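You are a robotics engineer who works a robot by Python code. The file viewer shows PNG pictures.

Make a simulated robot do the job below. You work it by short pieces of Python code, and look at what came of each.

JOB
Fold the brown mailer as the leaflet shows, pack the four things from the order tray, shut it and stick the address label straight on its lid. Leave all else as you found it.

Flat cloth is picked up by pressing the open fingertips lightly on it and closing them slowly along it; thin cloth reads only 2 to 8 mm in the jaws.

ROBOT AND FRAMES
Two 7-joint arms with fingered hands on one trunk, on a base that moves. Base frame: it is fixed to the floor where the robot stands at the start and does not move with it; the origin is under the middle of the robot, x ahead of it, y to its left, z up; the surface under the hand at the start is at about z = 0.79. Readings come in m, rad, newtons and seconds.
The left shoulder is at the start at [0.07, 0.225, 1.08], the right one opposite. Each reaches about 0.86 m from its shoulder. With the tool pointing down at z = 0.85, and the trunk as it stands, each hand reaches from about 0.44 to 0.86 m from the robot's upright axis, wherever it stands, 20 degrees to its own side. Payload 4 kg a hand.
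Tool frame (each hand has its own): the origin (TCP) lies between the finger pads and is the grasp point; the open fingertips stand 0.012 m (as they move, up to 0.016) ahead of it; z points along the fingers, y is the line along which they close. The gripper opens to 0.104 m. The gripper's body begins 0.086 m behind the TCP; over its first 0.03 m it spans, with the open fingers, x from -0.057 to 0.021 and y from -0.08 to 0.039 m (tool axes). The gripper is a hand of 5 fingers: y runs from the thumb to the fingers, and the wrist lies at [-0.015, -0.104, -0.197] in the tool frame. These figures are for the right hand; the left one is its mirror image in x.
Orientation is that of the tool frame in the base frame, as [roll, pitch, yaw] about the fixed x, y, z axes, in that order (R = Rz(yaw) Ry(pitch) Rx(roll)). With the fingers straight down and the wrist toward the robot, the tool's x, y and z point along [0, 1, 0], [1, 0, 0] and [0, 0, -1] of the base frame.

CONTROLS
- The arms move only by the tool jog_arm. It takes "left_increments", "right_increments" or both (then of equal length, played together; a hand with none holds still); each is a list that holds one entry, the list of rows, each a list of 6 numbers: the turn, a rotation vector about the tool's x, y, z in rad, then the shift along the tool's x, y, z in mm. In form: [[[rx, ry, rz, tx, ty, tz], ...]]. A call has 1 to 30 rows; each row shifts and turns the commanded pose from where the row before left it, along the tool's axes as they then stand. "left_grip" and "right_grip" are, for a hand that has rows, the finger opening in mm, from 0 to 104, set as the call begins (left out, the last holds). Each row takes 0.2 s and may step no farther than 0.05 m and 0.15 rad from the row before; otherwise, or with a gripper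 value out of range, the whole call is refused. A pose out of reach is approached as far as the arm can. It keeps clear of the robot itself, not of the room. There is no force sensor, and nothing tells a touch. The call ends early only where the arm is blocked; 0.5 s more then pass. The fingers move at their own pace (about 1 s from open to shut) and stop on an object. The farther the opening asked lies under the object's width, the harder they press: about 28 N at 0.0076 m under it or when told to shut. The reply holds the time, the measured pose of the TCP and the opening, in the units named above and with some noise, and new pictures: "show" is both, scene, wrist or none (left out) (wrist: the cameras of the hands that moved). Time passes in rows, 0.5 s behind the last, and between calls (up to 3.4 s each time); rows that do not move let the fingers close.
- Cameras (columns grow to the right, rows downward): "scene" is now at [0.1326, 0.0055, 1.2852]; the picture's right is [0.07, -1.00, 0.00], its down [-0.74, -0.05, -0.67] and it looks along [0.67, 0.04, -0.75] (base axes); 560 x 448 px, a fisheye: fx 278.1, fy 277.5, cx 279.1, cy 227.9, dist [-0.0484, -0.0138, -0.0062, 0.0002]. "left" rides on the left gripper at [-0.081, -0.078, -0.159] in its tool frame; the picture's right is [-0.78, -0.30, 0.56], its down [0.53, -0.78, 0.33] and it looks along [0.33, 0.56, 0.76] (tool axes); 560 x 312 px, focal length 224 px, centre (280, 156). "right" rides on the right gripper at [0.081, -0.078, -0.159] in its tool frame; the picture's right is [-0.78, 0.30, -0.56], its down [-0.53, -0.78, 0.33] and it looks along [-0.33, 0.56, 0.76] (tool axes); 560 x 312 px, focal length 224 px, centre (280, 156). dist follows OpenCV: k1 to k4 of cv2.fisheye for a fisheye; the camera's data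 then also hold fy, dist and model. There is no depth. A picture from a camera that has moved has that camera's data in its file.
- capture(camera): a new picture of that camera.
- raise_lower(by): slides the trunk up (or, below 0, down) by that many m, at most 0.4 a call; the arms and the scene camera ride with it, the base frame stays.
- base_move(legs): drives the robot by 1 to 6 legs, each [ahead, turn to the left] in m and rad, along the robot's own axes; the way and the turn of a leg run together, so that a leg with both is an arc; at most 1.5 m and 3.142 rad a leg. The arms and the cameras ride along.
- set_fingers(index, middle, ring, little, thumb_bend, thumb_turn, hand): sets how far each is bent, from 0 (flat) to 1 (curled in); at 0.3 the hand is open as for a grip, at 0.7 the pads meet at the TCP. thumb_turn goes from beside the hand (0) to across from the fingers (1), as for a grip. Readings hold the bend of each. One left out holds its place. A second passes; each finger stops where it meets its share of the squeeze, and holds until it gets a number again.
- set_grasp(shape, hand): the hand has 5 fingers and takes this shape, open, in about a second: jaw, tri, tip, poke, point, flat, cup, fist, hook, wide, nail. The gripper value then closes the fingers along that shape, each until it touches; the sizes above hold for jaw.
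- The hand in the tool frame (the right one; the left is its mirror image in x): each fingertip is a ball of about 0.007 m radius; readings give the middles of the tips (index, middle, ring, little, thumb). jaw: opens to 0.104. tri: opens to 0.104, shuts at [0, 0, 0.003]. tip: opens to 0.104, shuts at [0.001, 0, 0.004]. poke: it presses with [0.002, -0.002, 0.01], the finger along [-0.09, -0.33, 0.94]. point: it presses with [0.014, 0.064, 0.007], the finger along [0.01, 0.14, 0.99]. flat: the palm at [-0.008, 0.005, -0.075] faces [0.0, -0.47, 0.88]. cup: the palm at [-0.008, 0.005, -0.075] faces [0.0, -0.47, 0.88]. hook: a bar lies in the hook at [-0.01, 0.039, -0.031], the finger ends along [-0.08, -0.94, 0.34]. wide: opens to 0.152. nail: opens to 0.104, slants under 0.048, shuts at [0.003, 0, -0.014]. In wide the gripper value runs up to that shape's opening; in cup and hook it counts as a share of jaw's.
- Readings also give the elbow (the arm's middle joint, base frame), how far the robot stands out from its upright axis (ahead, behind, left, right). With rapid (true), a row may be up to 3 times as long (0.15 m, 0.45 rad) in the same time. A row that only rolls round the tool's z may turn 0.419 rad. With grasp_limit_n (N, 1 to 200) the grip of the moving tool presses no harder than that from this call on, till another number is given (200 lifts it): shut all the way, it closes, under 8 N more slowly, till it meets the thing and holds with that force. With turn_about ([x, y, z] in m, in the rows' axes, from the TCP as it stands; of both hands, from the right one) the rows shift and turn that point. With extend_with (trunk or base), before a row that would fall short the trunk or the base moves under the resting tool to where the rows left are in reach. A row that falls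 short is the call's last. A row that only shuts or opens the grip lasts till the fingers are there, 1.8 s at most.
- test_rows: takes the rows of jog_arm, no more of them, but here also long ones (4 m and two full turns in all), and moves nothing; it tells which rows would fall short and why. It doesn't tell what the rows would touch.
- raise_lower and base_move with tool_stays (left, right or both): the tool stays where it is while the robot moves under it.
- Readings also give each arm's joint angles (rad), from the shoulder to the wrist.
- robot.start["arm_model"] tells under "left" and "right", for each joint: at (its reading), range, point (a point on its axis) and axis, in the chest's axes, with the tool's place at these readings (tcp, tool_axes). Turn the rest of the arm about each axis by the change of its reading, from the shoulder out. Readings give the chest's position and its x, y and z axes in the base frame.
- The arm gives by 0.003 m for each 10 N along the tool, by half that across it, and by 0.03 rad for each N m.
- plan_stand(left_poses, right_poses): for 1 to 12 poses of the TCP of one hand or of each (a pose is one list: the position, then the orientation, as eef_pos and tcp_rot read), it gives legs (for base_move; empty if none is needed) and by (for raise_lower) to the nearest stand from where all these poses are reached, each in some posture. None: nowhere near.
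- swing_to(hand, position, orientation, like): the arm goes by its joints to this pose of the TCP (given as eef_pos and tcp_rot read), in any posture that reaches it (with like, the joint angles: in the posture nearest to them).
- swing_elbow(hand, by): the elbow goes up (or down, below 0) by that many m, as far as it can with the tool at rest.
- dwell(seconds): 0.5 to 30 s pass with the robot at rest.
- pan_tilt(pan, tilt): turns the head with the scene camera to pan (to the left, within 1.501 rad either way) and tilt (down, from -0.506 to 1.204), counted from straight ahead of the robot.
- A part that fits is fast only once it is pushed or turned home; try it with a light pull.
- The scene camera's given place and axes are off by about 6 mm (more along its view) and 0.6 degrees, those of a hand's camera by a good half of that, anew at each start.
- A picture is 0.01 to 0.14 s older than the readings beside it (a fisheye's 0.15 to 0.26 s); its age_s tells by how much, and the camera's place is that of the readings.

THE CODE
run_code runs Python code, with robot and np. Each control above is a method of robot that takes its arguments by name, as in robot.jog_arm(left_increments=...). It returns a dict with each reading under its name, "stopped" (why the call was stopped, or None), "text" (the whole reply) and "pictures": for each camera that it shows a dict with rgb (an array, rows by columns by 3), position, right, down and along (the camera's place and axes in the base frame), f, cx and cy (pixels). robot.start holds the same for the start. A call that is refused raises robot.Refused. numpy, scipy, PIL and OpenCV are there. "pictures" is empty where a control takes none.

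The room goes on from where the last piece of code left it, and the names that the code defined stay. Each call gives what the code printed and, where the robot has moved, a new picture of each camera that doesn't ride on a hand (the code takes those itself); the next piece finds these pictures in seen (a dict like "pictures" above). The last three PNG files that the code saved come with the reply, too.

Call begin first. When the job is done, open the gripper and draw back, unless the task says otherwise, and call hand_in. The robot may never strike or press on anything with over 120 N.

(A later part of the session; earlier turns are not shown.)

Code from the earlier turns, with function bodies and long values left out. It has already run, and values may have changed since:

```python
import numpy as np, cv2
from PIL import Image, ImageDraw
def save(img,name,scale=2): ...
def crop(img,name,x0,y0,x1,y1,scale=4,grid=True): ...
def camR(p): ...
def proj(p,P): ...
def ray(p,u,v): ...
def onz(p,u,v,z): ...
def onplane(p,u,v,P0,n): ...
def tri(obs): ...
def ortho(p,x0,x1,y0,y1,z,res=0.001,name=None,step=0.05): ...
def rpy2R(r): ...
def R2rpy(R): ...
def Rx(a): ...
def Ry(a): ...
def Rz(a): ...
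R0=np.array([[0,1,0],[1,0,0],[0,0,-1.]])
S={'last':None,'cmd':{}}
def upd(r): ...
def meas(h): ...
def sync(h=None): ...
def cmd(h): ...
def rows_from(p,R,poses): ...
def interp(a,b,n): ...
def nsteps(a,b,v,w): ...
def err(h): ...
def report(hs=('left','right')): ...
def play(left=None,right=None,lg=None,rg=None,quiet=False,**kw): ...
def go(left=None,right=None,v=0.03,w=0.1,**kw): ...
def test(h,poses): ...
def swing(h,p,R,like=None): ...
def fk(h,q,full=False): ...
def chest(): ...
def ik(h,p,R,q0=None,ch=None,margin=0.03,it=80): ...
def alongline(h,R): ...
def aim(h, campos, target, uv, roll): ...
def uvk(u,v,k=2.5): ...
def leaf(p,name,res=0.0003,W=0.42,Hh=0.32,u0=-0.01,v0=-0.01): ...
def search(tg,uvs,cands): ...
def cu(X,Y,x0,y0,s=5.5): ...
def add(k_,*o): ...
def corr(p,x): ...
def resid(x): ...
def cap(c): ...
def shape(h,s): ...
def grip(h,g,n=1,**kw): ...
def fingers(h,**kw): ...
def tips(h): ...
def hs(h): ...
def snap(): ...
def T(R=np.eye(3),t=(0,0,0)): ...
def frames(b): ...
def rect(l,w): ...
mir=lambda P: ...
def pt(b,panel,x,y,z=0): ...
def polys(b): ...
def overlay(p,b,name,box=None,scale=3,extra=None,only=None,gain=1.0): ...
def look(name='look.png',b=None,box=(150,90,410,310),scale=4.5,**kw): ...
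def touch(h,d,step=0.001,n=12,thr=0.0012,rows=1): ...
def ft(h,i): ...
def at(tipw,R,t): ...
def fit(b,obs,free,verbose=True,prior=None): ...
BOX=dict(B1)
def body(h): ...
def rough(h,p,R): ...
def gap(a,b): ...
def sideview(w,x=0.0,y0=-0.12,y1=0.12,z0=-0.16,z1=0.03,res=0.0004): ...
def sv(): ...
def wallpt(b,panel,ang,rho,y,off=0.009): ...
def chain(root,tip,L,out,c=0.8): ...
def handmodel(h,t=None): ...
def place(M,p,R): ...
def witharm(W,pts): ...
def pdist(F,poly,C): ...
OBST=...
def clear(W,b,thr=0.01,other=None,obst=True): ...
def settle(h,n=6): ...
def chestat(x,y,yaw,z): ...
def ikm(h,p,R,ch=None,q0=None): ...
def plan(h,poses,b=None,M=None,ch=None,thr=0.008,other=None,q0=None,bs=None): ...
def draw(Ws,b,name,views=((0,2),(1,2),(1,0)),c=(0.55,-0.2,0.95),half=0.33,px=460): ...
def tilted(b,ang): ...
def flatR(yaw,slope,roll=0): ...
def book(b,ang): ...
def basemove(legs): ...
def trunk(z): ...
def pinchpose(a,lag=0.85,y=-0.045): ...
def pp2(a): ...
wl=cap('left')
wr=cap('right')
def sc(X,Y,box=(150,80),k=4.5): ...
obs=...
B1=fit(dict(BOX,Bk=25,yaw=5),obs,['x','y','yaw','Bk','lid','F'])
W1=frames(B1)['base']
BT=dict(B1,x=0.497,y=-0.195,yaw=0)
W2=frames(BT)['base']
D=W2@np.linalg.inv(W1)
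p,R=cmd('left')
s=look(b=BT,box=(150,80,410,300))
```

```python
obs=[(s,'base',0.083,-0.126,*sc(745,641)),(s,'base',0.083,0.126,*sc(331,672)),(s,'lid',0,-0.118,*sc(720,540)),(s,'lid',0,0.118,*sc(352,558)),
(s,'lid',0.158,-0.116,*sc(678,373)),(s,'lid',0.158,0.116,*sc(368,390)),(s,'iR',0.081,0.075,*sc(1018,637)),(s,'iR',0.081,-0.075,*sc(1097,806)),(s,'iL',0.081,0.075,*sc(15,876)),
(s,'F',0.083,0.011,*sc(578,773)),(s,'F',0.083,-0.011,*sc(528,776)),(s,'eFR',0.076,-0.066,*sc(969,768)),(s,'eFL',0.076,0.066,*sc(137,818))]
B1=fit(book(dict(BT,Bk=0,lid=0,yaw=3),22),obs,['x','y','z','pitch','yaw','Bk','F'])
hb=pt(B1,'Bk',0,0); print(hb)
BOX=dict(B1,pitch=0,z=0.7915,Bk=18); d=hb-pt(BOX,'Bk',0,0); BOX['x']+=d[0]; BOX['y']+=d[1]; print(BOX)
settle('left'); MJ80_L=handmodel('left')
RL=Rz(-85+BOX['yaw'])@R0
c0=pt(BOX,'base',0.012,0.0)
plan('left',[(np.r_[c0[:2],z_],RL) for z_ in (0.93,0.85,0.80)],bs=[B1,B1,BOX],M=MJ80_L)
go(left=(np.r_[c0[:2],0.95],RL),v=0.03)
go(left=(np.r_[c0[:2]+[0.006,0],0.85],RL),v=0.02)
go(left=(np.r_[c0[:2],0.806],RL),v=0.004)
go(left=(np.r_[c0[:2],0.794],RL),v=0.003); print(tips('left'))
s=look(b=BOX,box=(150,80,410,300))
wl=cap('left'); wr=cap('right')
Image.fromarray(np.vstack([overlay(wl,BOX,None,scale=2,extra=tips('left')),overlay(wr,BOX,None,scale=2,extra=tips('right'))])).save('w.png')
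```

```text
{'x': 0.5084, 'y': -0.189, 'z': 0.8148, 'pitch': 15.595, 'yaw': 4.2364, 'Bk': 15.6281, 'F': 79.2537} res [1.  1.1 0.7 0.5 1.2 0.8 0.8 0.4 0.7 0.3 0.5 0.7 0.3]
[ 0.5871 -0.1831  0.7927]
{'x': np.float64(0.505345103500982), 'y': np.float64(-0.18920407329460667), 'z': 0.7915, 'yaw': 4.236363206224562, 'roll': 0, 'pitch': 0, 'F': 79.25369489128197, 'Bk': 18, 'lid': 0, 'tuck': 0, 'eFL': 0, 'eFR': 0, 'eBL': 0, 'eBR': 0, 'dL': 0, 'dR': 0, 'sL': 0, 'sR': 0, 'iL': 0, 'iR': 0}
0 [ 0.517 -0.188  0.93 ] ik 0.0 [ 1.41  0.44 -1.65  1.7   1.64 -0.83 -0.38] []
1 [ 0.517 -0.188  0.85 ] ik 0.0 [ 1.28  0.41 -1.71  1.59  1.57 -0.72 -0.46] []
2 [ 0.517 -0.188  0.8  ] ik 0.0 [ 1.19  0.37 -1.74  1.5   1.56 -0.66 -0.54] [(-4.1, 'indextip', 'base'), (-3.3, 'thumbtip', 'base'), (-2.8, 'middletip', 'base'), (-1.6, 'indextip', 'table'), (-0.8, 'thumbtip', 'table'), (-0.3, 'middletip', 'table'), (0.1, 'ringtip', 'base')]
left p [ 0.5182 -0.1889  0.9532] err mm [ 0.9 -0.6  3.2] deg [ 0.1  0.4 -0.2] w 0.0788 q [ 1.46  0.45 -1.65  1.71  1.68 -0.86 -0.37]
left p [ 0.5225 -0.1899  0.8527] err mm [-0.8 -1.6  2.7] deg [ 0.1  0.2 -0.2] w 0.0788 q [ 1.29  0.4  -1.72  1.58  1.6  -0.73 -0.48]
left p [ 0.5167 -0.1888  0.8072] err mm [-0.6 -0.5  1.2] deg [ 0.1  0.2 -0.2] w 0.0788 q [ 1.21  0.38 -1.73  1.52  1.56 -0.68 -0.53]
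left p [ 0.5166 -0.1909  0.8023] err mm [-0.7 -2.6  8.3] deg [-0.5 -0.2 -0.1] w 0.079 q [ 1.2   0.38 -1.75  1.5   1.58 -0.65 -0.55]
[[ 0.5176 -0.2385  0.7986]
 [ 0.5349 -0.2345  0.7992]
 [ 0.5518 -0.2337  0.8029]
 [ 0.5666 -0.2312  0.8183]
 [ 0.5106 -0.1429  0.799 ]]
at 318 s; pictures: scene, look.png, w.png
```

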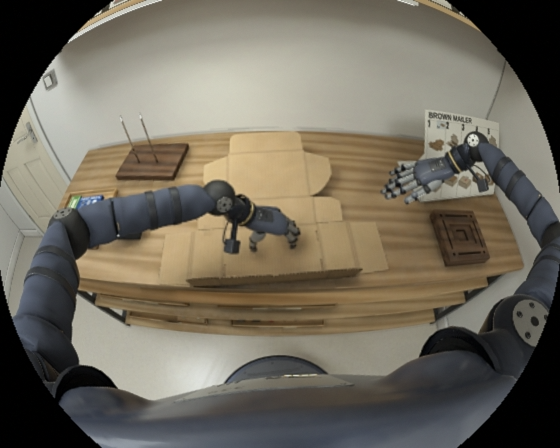

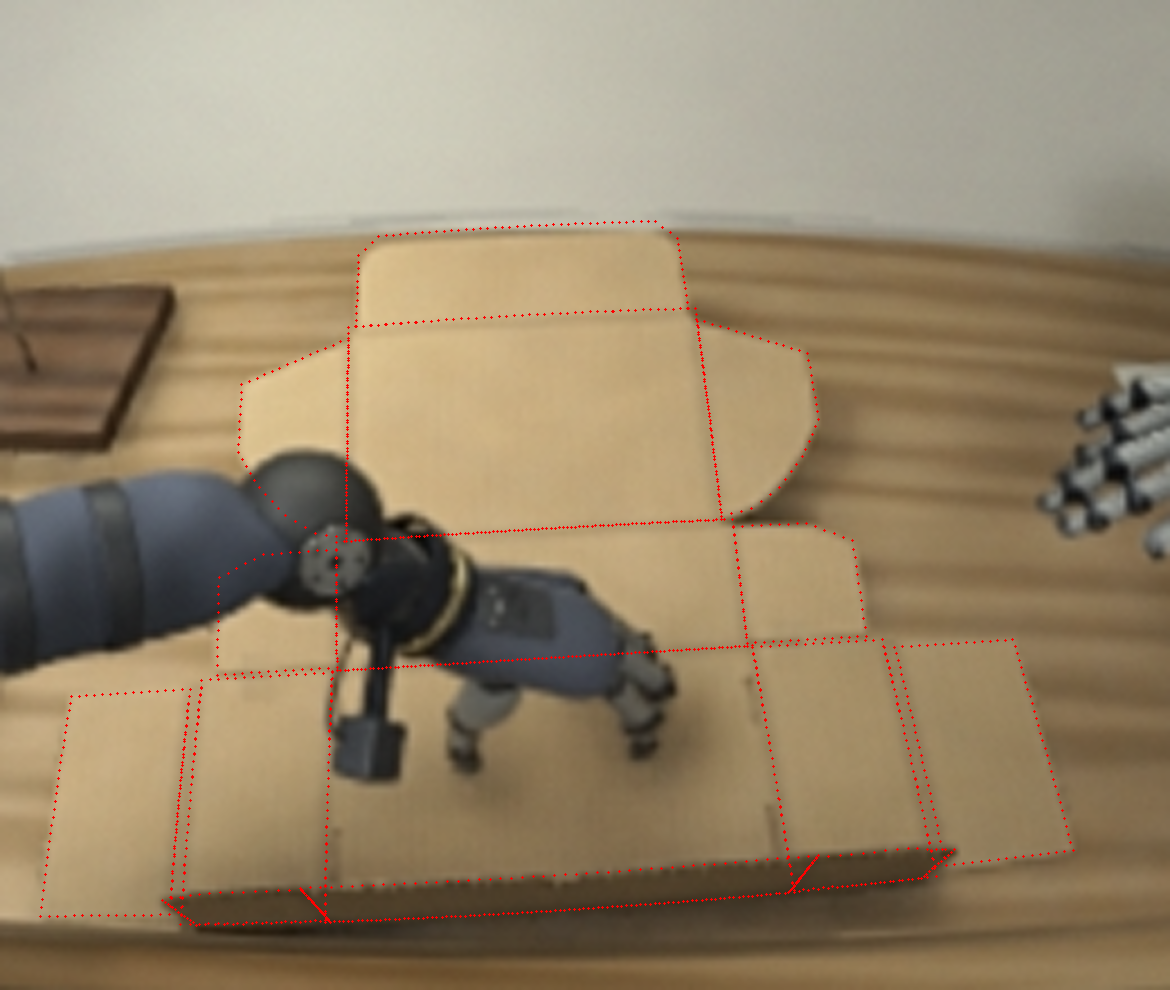

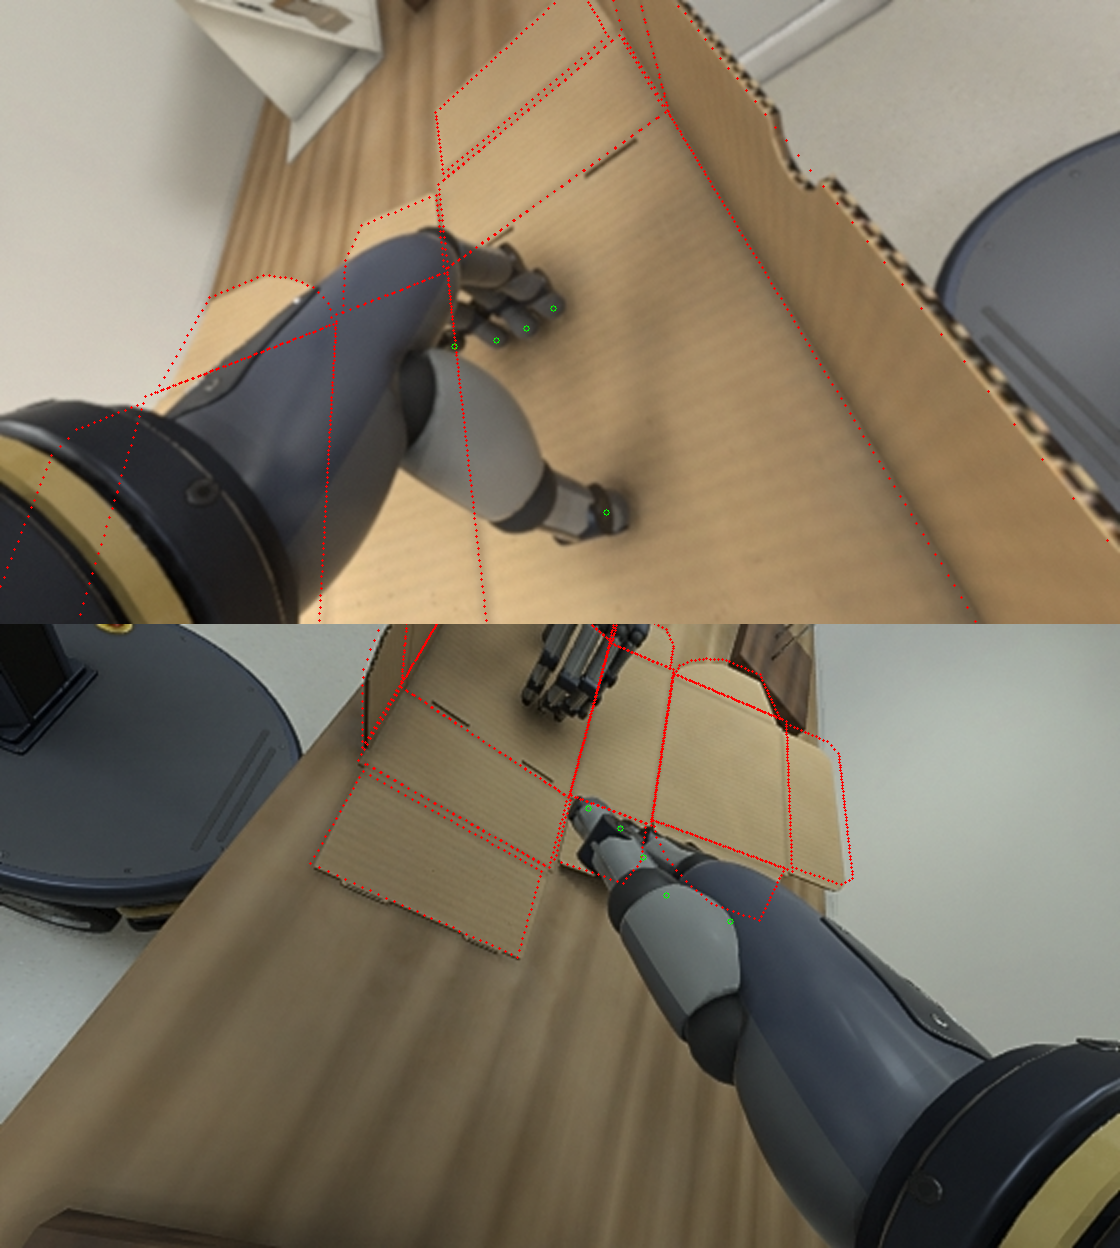

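```python
BOX.update(Bk=17,F=80)
fingers('right',index=0,middle=0,ring=0,little=0,thumb_bend=0,thumb_turn=0); settle('right',10); hs('right')
TF=np.array(S['last']['right_fingertips']); MF_R=handmodel('right'); ti=TF[0]
def backpose(a,rho,yaw,slope,Y=-0.105,off=0.009,roll=0):
    return at(wallpt(BOX,'Bk',a,rho,Y,off),flatR(90+BOX['yaw']+yaw,slope,roll),ti)
WL=place(handmodel('left'),*meas('left'))
ent=[backpose(17,0.092,-10,3,Y_,0.013) for Y_ in (-0.23,-0.18,-0.14,-0.11)]
key=[(17,0.092,-10,3),(25,0.085,-8,0),(35,0.076,-4,-3),(50,0.073,3,-4),(70,0.072,10,0),(90,0.072,12,3)]
for ch in [chest(),(chest()[0]-[0,0,0.07],chest()[1])]:
    plan('right',ent,b=BOX,M=MF_R,ch=ch,thr=0.006)
    plan('right',[backpose(*k_) for k_ in key],bs=[dict(BOX,Bk=k_[0]) for k_ in key],M=MF_R,ch=ch,thr=0.006,other=WL)
draw([place(MF_R,*ent[-1]),WL],BOX,'d.png',c=(0.6,-0.33,0.95));
```

```text
fingers 0.1678 [0.0, 0.0, 0.0, 0.01, 0.03, 0.0] 
   [[0.0117, 0.0958, -0.026], [-0.0116, 0.1055, -0.0193], [-0.0332, 0.0976, -0.0242], [-0.0551, 0.0747, -0.0368], [0.1069, -0.0446, -0.0892]]
0 [ 0.7   -0.482  0.742] ik 0.044 [ 0.86  0.63 -0.99  0.4   2.33 -1.37 -2.02] [(-38.7, 'wrist', 'leaflet1'), (-36.0, 'flange', 'leaflet1'), (-22.8, 'wrist', 'leaflet2'), (-11.6, 'flange', 'leaflet0'), (-11.6, 'flange', 'leaflet2'), (0.5, 'wrist', 'leaflet0'), (1.2, 'thumb', 'table')]
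1 [ 0.696 -0.433  0.742] ik 0.028 [ 0.86  0.56 -0.98  0.4   2.31 -1.32 -2.  ] [(-35.5, 'wrist', 'leaflet1'), (-18.7, 'wrist', 'leaflet2'), (0.7, 'wrist', 'leaflet0'), (1.2, 'thumb', 'table'), (5.9, 'thumbtip', 'table')]
2 [ 0.693 -0.393  0.742] ik 0.019 [ 0.88  0.49 -0.98  0.36  2.29 -1.31 -1.99] [(-2.7, 'middle', 'dR'), (-1.8, 'index', 'dR'), (-0.6, 'thumb', 'iR'), (-0.2, 'wrist', 'leaflet1'), (1.2, 'thumb', 'table'), (3.4, 'thumbtip', 'iR'), (4.3, 'ring', 'dR')]
3 [ 0.691 -0.363  0.742] ik 0.012 [ 0.88  0.44 -0.98  0.36  2.27 -1.27 -1.97] [(-10.1, 'middle', 'dR'), (-7.5, 'index', 'dR'), (-3.3, 'ring', 'dR'), (-2.8, 'index', 'lid'), (-1.5, 'little', 'dR'), (-0.6, 'thumb', 'iR'), (0.8, 'index', 'Bk')]
0 [ 0.689 -0.358  0.746] ik 0.007 [ 1.    0.28 -0.73  0.06  2.02 -1.4  -2.12] [(-8.7, 'ring', 'dR'), (-6.7, 'middle', 'dR'), (-6.5, 'index', 'dR'), (-6.3, 'index', 'lid'), (-5.6, 'little', 'dR'), (-1.7, 'middle', 'lid'), (0.4, 'index', 'Bk')]
1 [ 0.682 -0.355  0.751] ik 0.011 [ 0.98  0.31 -1.69  0.06 -0.13  1.44  1.01] [(-9.2, 'middle', 'dR'), (-7.7, 'index', 'dR'), (-6.9, 'index', 'lid'), (-4.5, 'index', 'Bk'), (0.5, 'indextip', 'lid'), (0.5, 'ring', 'dR'), (0.6, 'indextip', 'Bk')]
2 [ 0.674 -0.352  0.756] ik 0.016 [ 0.84  0.41 -0.71  0.36  2.07 -1.44 -2.  ] [(-8.3, 'index', 'Bk'), (-5.5, 'index', 'eBR'), (-5.5, 'index', 'lid'), (-3.9, 'index', 'dR'), (-1.4, 'middle', 'dR'), (-1.2, 'palm', 'eBR'), (0.5, 'indextip', 'Bk')]
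3 [ 0.669 -0.349  0.769] ik 0.023 [ 0.91  0.46 -1.06  0.4   2.37 -1.47 -2.05] [(-5.0, 'index', 'Bk'), (-3.7, 'index', 'lid'), (-3.3, 'index', 'dR'), (-2.8, 'index', 'eBR'), (0.5, 'indextip', 'Bk'), (5.7, 'indextip', 'lid')]
4 [ 0.657 -0.353  0.788] ik 0.015 [ 0.98  0.45 -1.11  0.38  2.29 -1.56 -2.05] [(-0.6, 'index', 'Bk'), (-0.5, 'index', 'lid'), (-0.1, 'index', 'dR'), (0.5, 'indextip', 'Bk'), (1.9, 'index', 'eBR')]
5 [ 0.636 -0.357  0.799] ik 0.0 [ 0.98  0.49 -1.14  0.46  2.26 -1.56 -2.02] [(0.5, 'indextip', 'Bk'), (1.8, 'index', 'Bk'), (3.5, 'index', 'lid'), (3.9, 'index', 'dR'), (5.8, 'index', 'eBR')]
0 [ 0.7   -0.482  0.742] ik 0.016 [ 1.11  0.68 -1.74  0.4  -0.17  1.39  1.08] [(-38.7, 'wrist', 'leaflet1'), (-36.0, 'flange', 'leaflet1'), (-22.8, 'wrist', 'leaflet2'), (-11.6, 'flange', 'leaflet0'), (-11.6, 'flange', 'leaflet2'), (0.5, 'wrist', 'leaflet0'), (1.2, 'thumb', 'table')]
1 [ 0.696 -0.433  0.742] ik 0.0 [ 1.1   0.55 -1.74  0.27 -0.16  1.41  1.1 ] [(-35.5, 'wrist', 'leaflet1'), (-31.5, 'forearm', 'leaflet1'), (-18.7, 'wrist', 'leaflet2'), (-14.6, 'forearm', 'leaflet2'), (0.7, 'wrist', 'leaflet0'), (1.2, 'thumb', 'table'), (4.9, 'forearm', 'leaflet0')]
2 [ 0.693 -0.393  0.742] ik 0.0 [ 1.13  0.62 -1.75  0.55 -0.17  1.21  1.15] [(-2.7, 'middle', 'dR'), (-1.8, 'index', 'dR'), (-0.6, 'thumb', 'iR'), (-0.2, 'wrist', 'leaflet1'), (1.2, 'thumb', 'table'), (3.4, 'forearm', 'leaflet1'), (3.4, 'thumbtip', 'iR')]
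3 [ 0.691 -0.363  0.742] ik 0.0 [ 1.15  0.63 -1.76  0.66 -0.18  1.11  1.17] [(-10.1, 'middle', 'dR'), (-7.5, 'index', 'dR'), (-3.3, 'ring', 'dR'), (-2.8, 'index', 'lid'), (-1.5, 'little', 'dR'), (-0.6, 'thumb', 'iR'), (0.8, 'index', 'Bk')]
0 [ 0.689 -0.358  0.746] ik 0.0 [ 0.94  0.62 -1.13  0.71  2.38 -1.17 -1.77] [(-8.7, 'ring', 'dR'), (-6.7, 'middle', 'dR'), (-6.5, 'index', 'dR'), (-6.3, 'index', 'lid'), (-5.6, 'little', 'dR'), (-1.7, 'middle', 'lid'), (0.4, 'index', 'Bk')]
1 [ 0.682 -0.355  0.751] ik 0.0 [ 0.93  0.62 -1.11  0.69  2.41 -1.23 -1.81] [(-9.2, 'middle', 'dR'), (-7.7, 'index', 'dR'), (-6.9, 'index', 'lid'), (-4.5, 'index', 'Bk'), (0.5, 'indextip', 'lid'), (0.5, 'ring', 'dR'), (0.6, 'indextip', 'Bk')]
2 [ 0.674 -0.352  0.756] ik 0.0 [ 0.94  0.58 -1.1   0.61  2.43 -1.34 -1.88] [(-8.3, 'index', 'Bk'), (-5.5, 'index', 'eBR'), (-5.5, 'index', 'lid'), (-3.9, 'index', 'dR'), (-1.4, 'middle', 'dR'), (-1.2, 'palm', 'eBR'), (0.5, 'indextip', 'Bk')]
3 [ 0.669 -0.349  0.769] ik 0.0 [ 1.01  0.5  -1.12  0.43  2.41 -1.52 -1.95] [(-5.0, 'index', 'Bk'), (-3.7, 'index', 'lid'), (-3.3, 'index', 'dR'), (-2.8, 'index', 'eBR'), (0.5, 'indextip', 'Bk'), (5.7, 'indextip', 'lid')]
4 [ 0.657 -0.353  0.788] ik 0.0 [ 1.05  0.54 -1.17  0.55  2.35 -1.56 -1.91] [(-0.6, 'index', 'Bk'), (-0.5, 'index', 'lid'), (-0.1, 'index', 'dR'), (0.5, 'indextip', 'Bk'), (1.9, 'index', 'eBR')]
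5 [ 0.636 -0.357  0.799] ik 0.0 [ 1.03  0.67 -1.19  0.82  2.33 -1.48 -1.81] [(0.5, 'indextip', 'Bk'), (1.8, 'index', 'Bk'), (3.5, 'index', 'lid'), (3.9, 'index', 'dR'), (5.8, 'index', 'eBR')]
at 321 s; pictures: scene, d.png
```

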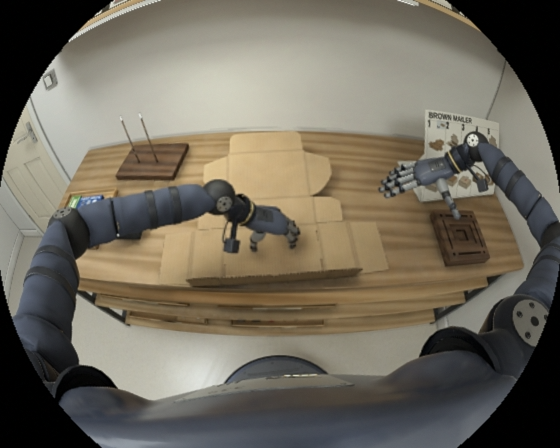

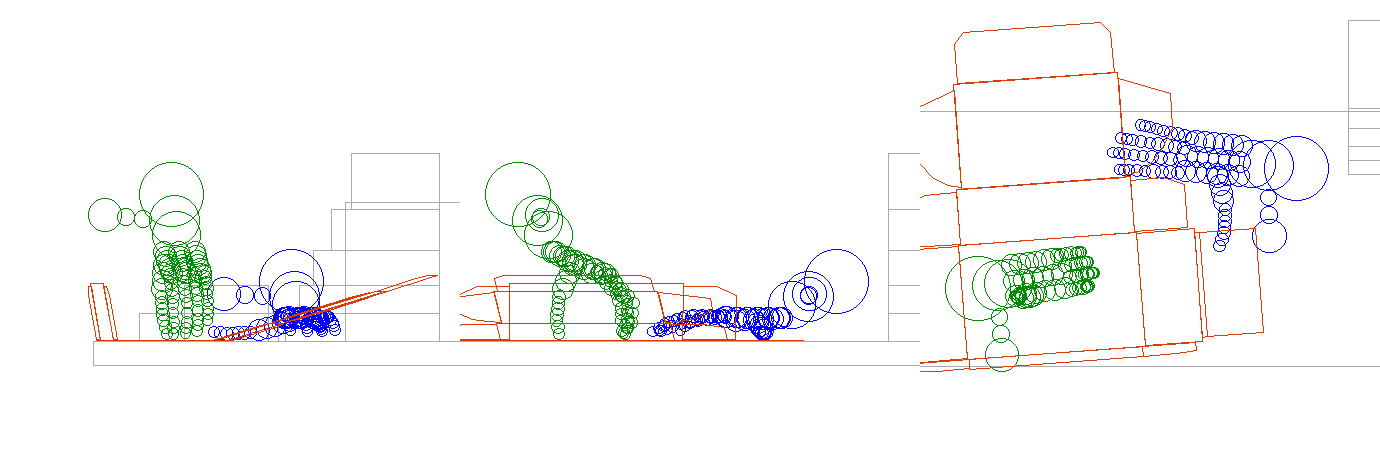

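```python
for k_ in list(OBST):
    if k_.startswith('leaflet'): lo,hi=OBST[k_]; OBST[k_]=(lo,(hi[0],-0.63,hi[2]))
ent=[backpose(17,0.108-0.3*(-0.115-Y_)*0.6,-18,7,Y_,0.018) for Y_ in (-0.20,-0.17,-0.14,-0.115)]
key=[(20,0.108,-18,7,-0.115,0.018),(28,0.105,-16,3,-0.112,0.016),(38,0.095,-10,0,-0.11,0.014),(48,0.078,0,-2,-0.108,0.012),(60,0.073,7,-2,-0.105,0.01),(75,0.072,12,0,-0.105),(90,0.072,14,3,-0.105)]
ch=(chest()[0]-[0,0,0.07],chest()[1])
plan('right',[(ent[0][0]+[0,0,0.06],ent[0][1])]+ent,b=BOX,M=MF_R,ch=ch,thr=0.006)
plan('right',[backpose(*k_) for k_ in key],bs=[dict(BOX,Bk=k_[0]) for k_ in key],M=MF_R,ch=ch,thr=0.006,other=WL)
print(ikm('left',*cmd('left'),ch=ch,q0=S['last']['left_joint angles'])[:2])
```

```text
0 [ 0.688 -0.456  0.803] ik 0.0 [ 0.96  0.9  -1.13  0.94  2.37 -1.12 -1.6 ] []
1 [ 0.688 -0.456  0.743] ik 0.0 [ 0.9   0.78 -1.12  0.73  2.4  -1.15 -1.76] [(-3.2, 'wrist', 'leaflet1'), (0.9, 'forearm', 'leaflet1'), (1.1, 'middletip', 'table'), (2.9, 'ringtip', 'table'), (3.9, 'indextip', 'table')]
2 [ 0.691 -0.426  0.744] ik 0.0 [ 0.91  0.77 -1.14  0.81  2.38 -1.08 -1.7 ] [(2.7, 'middletip', 'table'), (4.4, 'ringtip', 'table'), (5.5, 'indextip', 'table')]
3 [ 0.694 -0.396  0.746] ik 0.0 [ 0.91  0.75 -1.15  0.86  2.36 -1.02 -1.65] [(-4.8, 'middle', 'dR'), (-3.9, 'index', 'dR'), (4.3, 'middletip', 'table'), (4.8, 'ring', 'dR')]
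4 [ 0.696 -0.37   0.747] ik 0.0 [ 0.93  0.72 -1.17  0.89  2.34 -0.97 -1.61] [(-10.3, 'middle', 'dR'), (-8.1, 'index', 'dR'), (-2.9, 'ring', 'dR'), (-1.5, 'little', 'dR'), (2.1, 'index', 'lid'), (5.6, 'middletip', 'table')]
0 [ 0.695 -0.37   0.753] ik 0.0 [ 0.92  0.73 -1.14  0.92  2.31 -0.97 -1.58] [(-10.0, 'middle', 'dR'), (-8.1, 'index', 'dR'), (-2.5, 'ring', 'dR'), (-0.0, 'little', 'dR'), (2.1, 'index', 'lid')]
1 [ 0.691 -0.364  0.763] ik 0.0 [ 0.9   0.72 -1.1   0.9   2.36 -1.03 -1.64] [(-8.1, 'index', 'dR'), (-7.0, 'middle', 'dR'), (-0.1, 'index', 'lid'), (2.1, 'ring', 'dR')]
2 [ 0.683 -0.36   0.771] ik 0.0 [ 0.91  0.69 -1.08  0.82  2.39 -1.17 -1.73] [(-8.7, 'index', 'dR'), (-1.1, 'index', 'lid'), (-0.7, 'middle', 'dR'), (5.5, 'indextip', 'lid')]
3 [ 0.673 -0.355  0.771] ik 0.0 [ 0.98  0.57 -1.1   0.57  2.39 -1.42 -1.88] [(-5.1, 'index', 'dR'), (-2.9, 'index', 'Bk'), (-1.4, 'index', 'lid'), (0.3, 'index', 'eBR'), (3.5, 'indextip', 'Bk'), (4.9, 'indextip', 'lid')]
4 [ 0.665 -0.351  0.779] ik 0.0 [ 1.04  0.49 -1.13  0.44  2.36 -1.57 -1.94] [(-1.9, 'index', 'Bk'), (-1.6, 'index', 'dR'), (-1.6, 'index', 'lid'), (0.7, 'index', 'eBR'), (1.5, 'indextip', 'Bk')]
5 [ 0.654 -0.352  0.791] ik 0.0 [ 1.06  0.53 -1.16  0.53  2.33 -1.6  -1.92] [(0.4, 'index', 'Bk'), (0.5, 'indextip', 'Bk'), (0.9, 'index', 'lid'), (1.3, 'index', 'dR'), (3.2, 'index', 'eBR')]
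6 [ 0.639 -0.356  0.799] ik 0.0 [ 1.05  0.63 -1.17  0.75  2.31 -1.53 -1.84] [(0.5, 'indextip', 'Bk'), (2.0, 'index', 'Bk'), (3.7, 'index', 'lid'), (4.3, 'index', 'dR')]
(array([ 1.3129,  0.4154, -1.7217,  1.6113,  1.5956, -0.7279, -0.4558]), 8.948982152819515e-05)
at 321 s; pictures: none, as the robot has not moved
```

```python
cl=cmd('left')
r=upd(robot.raise_lower(by=-0.07,tool_stays='both')); print(r['stopped'],r['chest position']); report()
ent[0]=backpose(17,0.094,-18,7,-0.192,0.017)
print(test('right',[(ent[0][0]+[0,0,0.08],ent[0][1])]+ent+[backpose(*k_) for k_ in key]))
go(right=(ent[0][0]+[-0.02,0,0.10],ent[0][1]),v=0.02,w=0.06)
go(right=(ent[0][0]+[0,0,0.03],ent[0][1]),v=0.015)
s=look(b=BOX,box=(230,110,490,300),extra=tips('right'))
wr=cap('right'); overlay(wr,BOX,'w.png',scale=2.5,extra=tips('right'));
```

```text
None [0.0462, -0.2112, 1.1524]
left p [ 0.517  -0.1894  0.8048] err mm [-0.3 -1.1 10.8] deg [-0.7 -0.5 -0.4] w 0.0783 q [ 1.32  0.42 -1.71  1.63  1.6  -0.73 -0.46]
right p [ 0.5792 -0.5607  0.9231] err mm [-0.8 -0.7  3.1] deg [-0.2 -0.2 -0.1] w 0.1678 q [ 1.17  1.33 -1.16  1.5   2.03 -1.38 -1.25]
every row is in reach
right fingertips at the last pose, as now bent (base frame): [[0.603, -0.288, 0.864], [0.621, -0.27, 0.864], [0.645, -0.271, 0.864], [0.674, -0.289, 0.866], [0.561, -0.465, 0.862]]
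right p [ 0.6691 -0.4485  0.8451] err mm [ 0.9 -0.3  1. ] deg [-0.2 -0.2  0. ] w 0.1667 q [ 0.97  1.02 -1.12  1.18  2.34 -1.07 -1.46]
right p [ 0.6871 -0.4509  0.7752] err mm [-1.1 -2.7  1.1] deg [-0.2 -0.2  0. ] w 0.1666 q [ 0.91  0.85 -1.08  0.88  2.34 -1.12 -1.64]
at 326 s; pictures: scene, look.png, w.png
```

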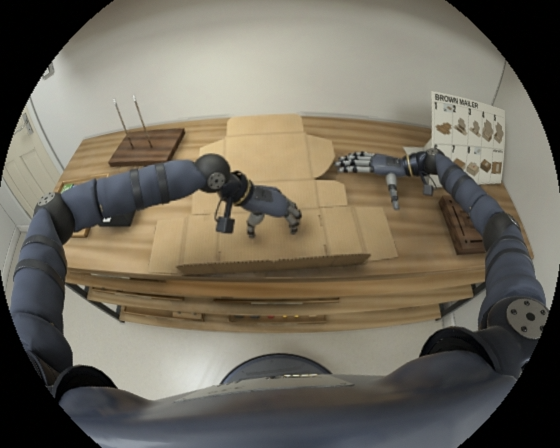

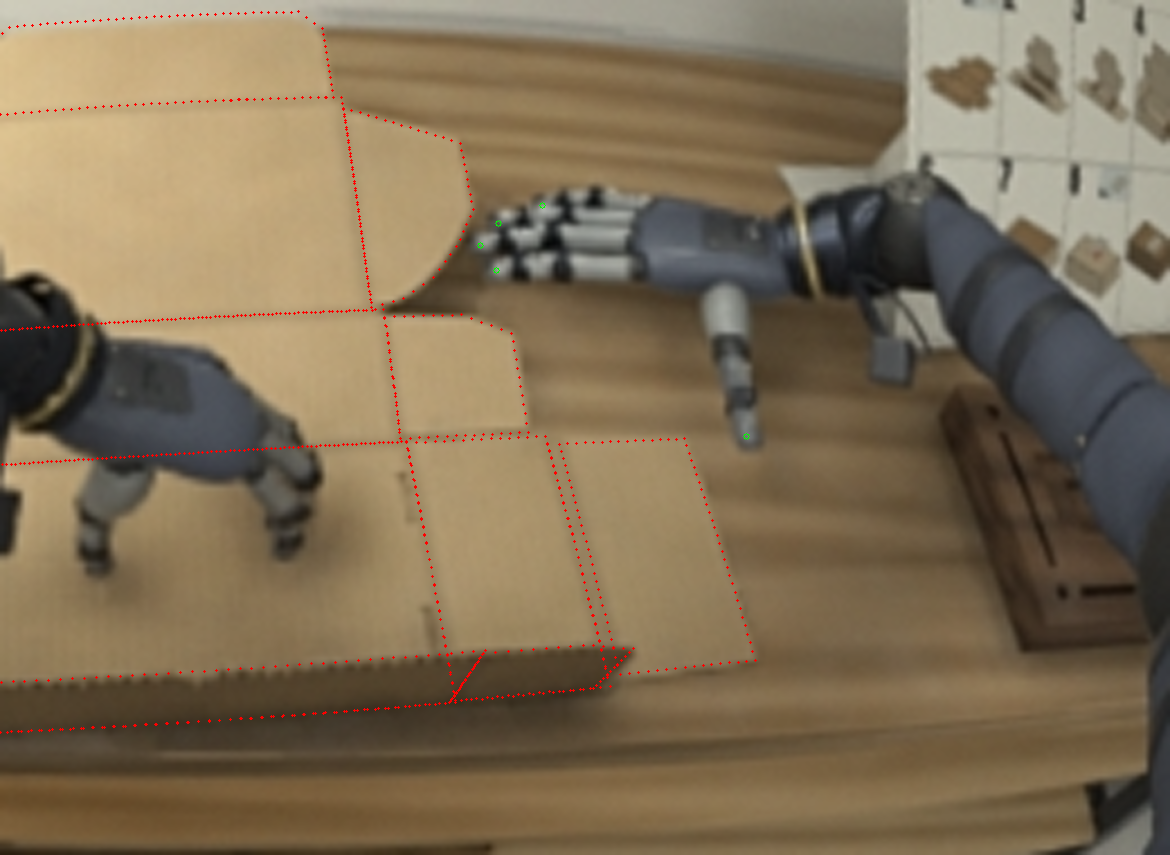

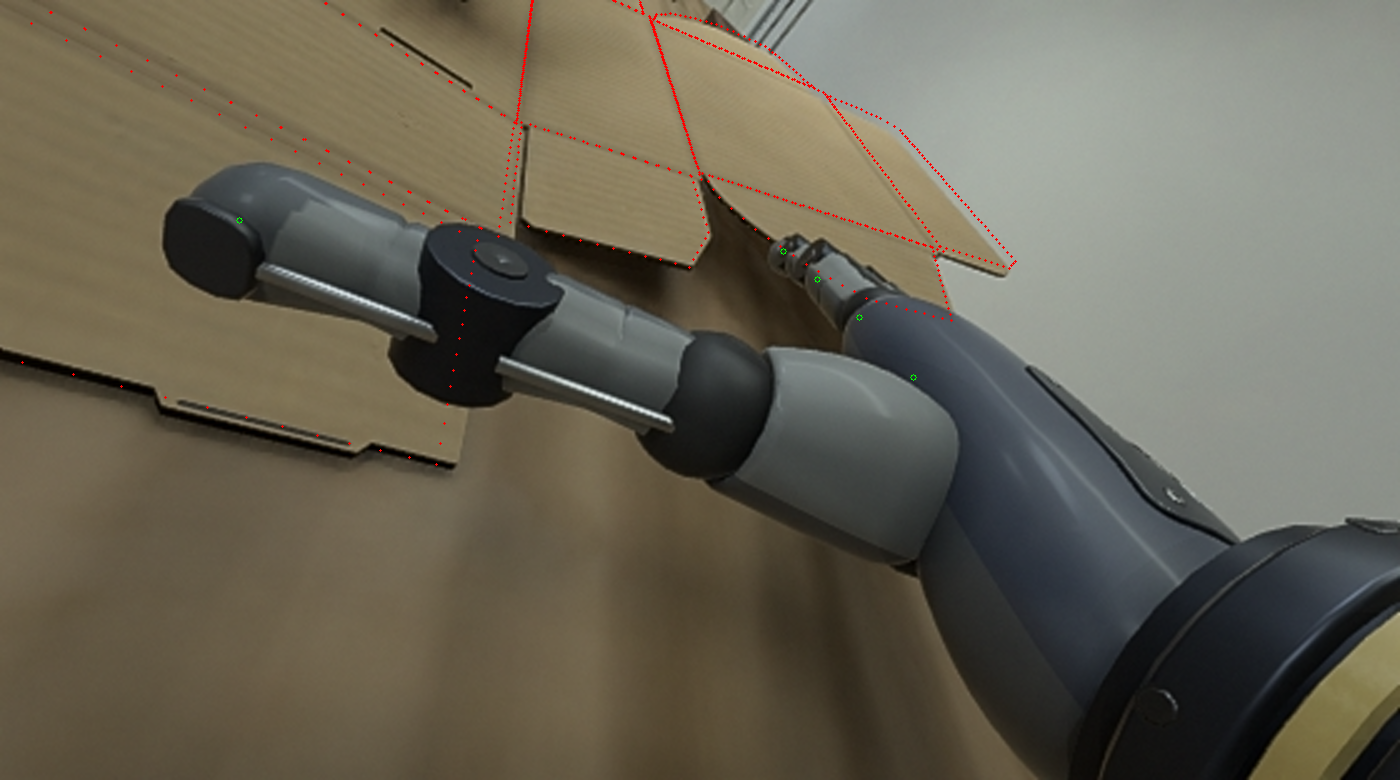

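```python
def through(h,poses,v=0.005,w=0.03):
    out=[]; a=cmd(h)
    for b_ in poses: out+=interp(a,b_,nsteps(a,b_,v,w)); a=b_
    return out
e0=backpose(17,0.094,-18,7,-0.185,0.016)
play(right=through('right',[e0]+ent[1:],v=0.005)); print(tips('right'))
wr=cap('right'); i1=overlay(wr,BOX,None,scale=2,extra=tips('right'))
play(right=through('right',[backpose(*k_) for k_ in key[:4]],v=0.004)); report(['left']); hs('right')
B1=dict(BOX,Bk=48)
wr=cap('right'); i2=overlay(wr,B1,None,scale=2,extra=tips('right'))
Image.fromarray(np.vstack([i1,i2])).save('w.png')
s=look(b=B1,box=(170,60,470,300),scale=4,extra=tips('right'))
```

```text
right p [ 0.6959 -0.3715  0.7497] err mm [-0.3 -1.1  2.4] deg [-0.2 -0.2  0. ] w 0.1666 q [ 0.91  0.72 -1.12  0.91  2.29 -0.98 -1.58]
[[ 0.7034 -0.2896  0.8064]
 [ 0.7274 -0.284   0.8081]
 [ 0.7475 -0.2991  0.8072]
 [ 0.7627 -0.3294  0.8109]
 [ 0.5744 -0.4175  0.8165]]
right p [ 0.6735 -0.3562  0.7724] err mm [ 0.6 -1.   1.4] deg [-0.3 -0.   0. ] w 0.1731 q [ 0.98  0.58 -1.09  0.6   2.38 -1.41 -1.86]
left p [ 0.5184 -0.1911  0.8048] err mm [ 1.1 -2.8 10.8] deg [-0.3  0.  -0.2] w 0.0754 q [ 1.33  0.42 -1.71  1.63  1.6  -0.74 -0.44]
fingers 0.1731 [0.0, 0.0, 0.0, 0.01, 0.05, 0.0] 
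   [[0.0033, 0.1016, -0.0329], [-0.0113, 0.105, -0.0201], [-0.0332, 0.0976, -0.0242], [-0.0551, 0.0747, -0.0368], [0.1068, -0.0448, -0.089]]
at 336 s; pictures: scene, w.png, look.png
```

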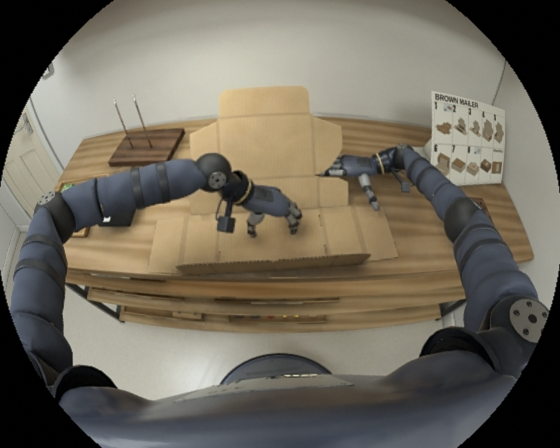

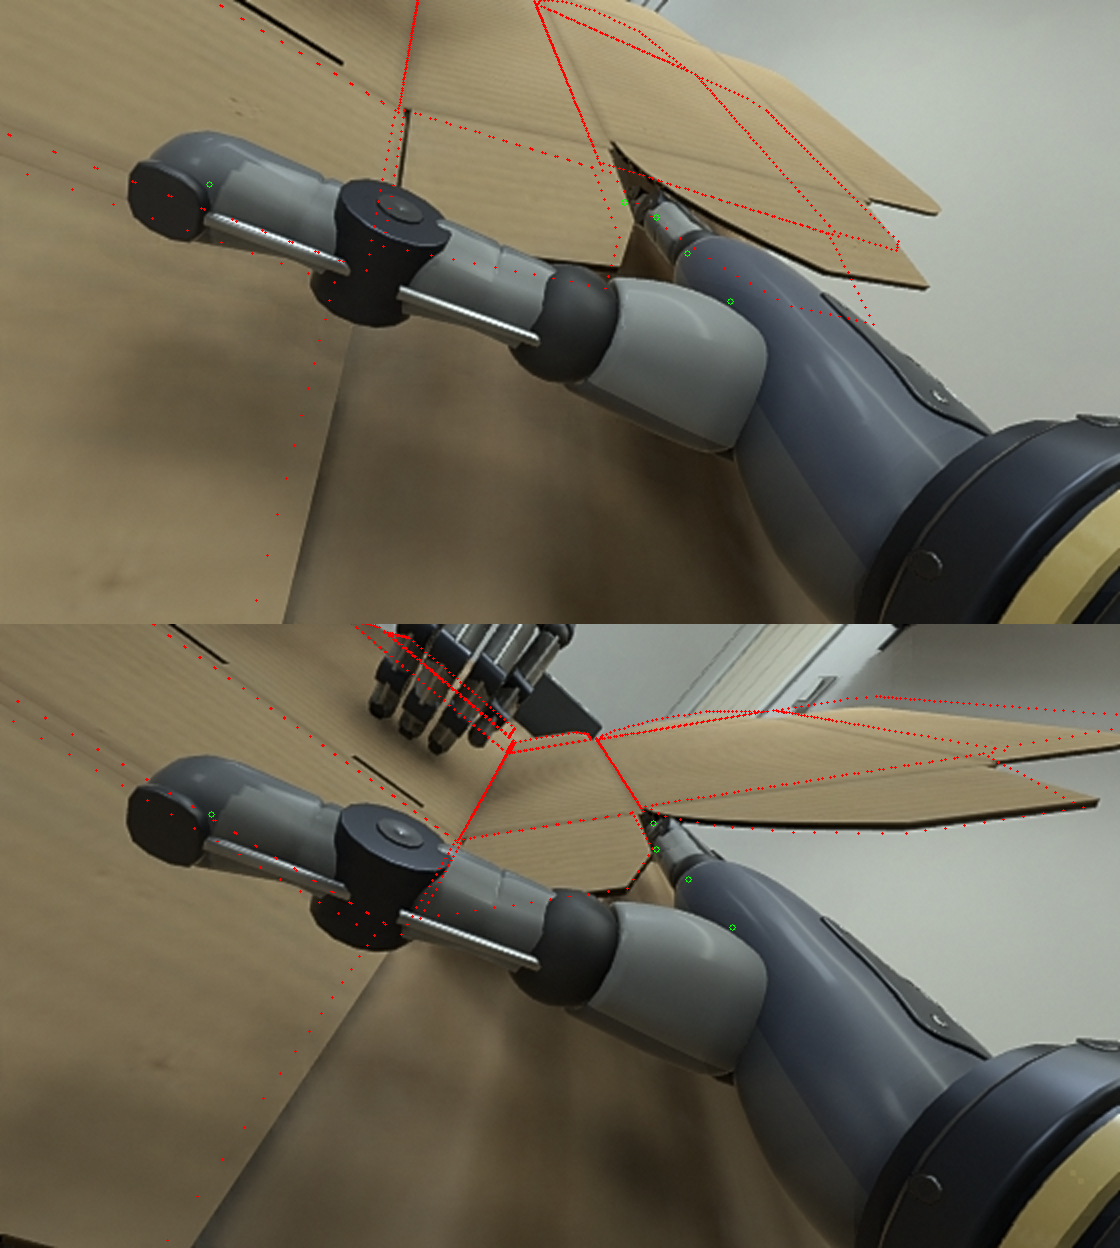

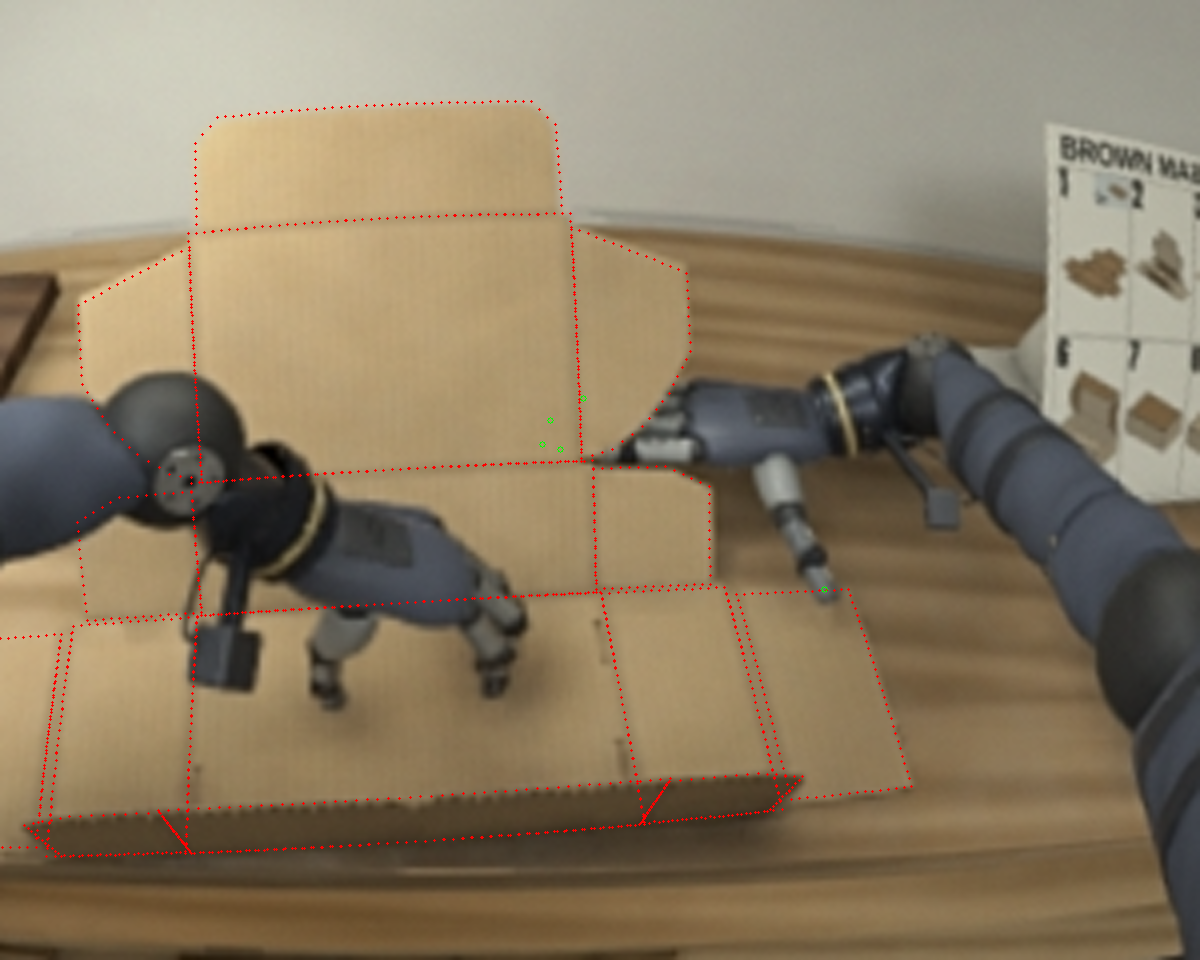

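```python
key2=[(60,0.070,7,-2,-0.105,0.006),(75,0.069,12,0,-0.105,0.003),(88,0.069,14,3,-0.105,0.002)]
play(right=through('right',[backpose(*k_) for k_ in key2],v=0.004)); report(['left']); hs('right')
B1=dict(BOX,Bk=85)
wr=cap('right'); i2=overlay(wr,B1,None,scale=2,extra=tips('right'))
wl=cap('left'); i1=overlay(wl,B1,None,scale=2)
Image.fromarray(np.vstack([i1,i2])).save('w.png')
s=look(b=B1,box=(150,20,470,300),scale=3.6,extra=tips('right'))
```

```text
right p [ 0.636  -0.3565  0.7987] err mm [ 1.9 -0.6  2.4] deg [-0.3  0.2 -0.7] w 0.1654 q [ 1.04  0.65 -1.18  0.79  2.31 -1.51 -1.83]
left p [ 0.5182 -0.191   0.8047] err mm [ 0.9 -2.7 10.7] deg [-0.4 -0.1 -0.2] w 0.0757 q [ 1.32  0.42 -1.71  1.62  1.6  -0.74 -0.45]
fingers 0.1654 [0.0, 0.0, 0.0, 0.01, 0.04, 0.0] 
   [[0.0196, 0.1015, -0.0331], [-0.0113, 0.105, -0.0201], [-0.0332, 0.0976, -0.0242], [-0.0551, 0.0747, -0.0368], [0.1068, -0.0448, -0.089]]
at 340 s; pictures: scene, w.png, look.png
```

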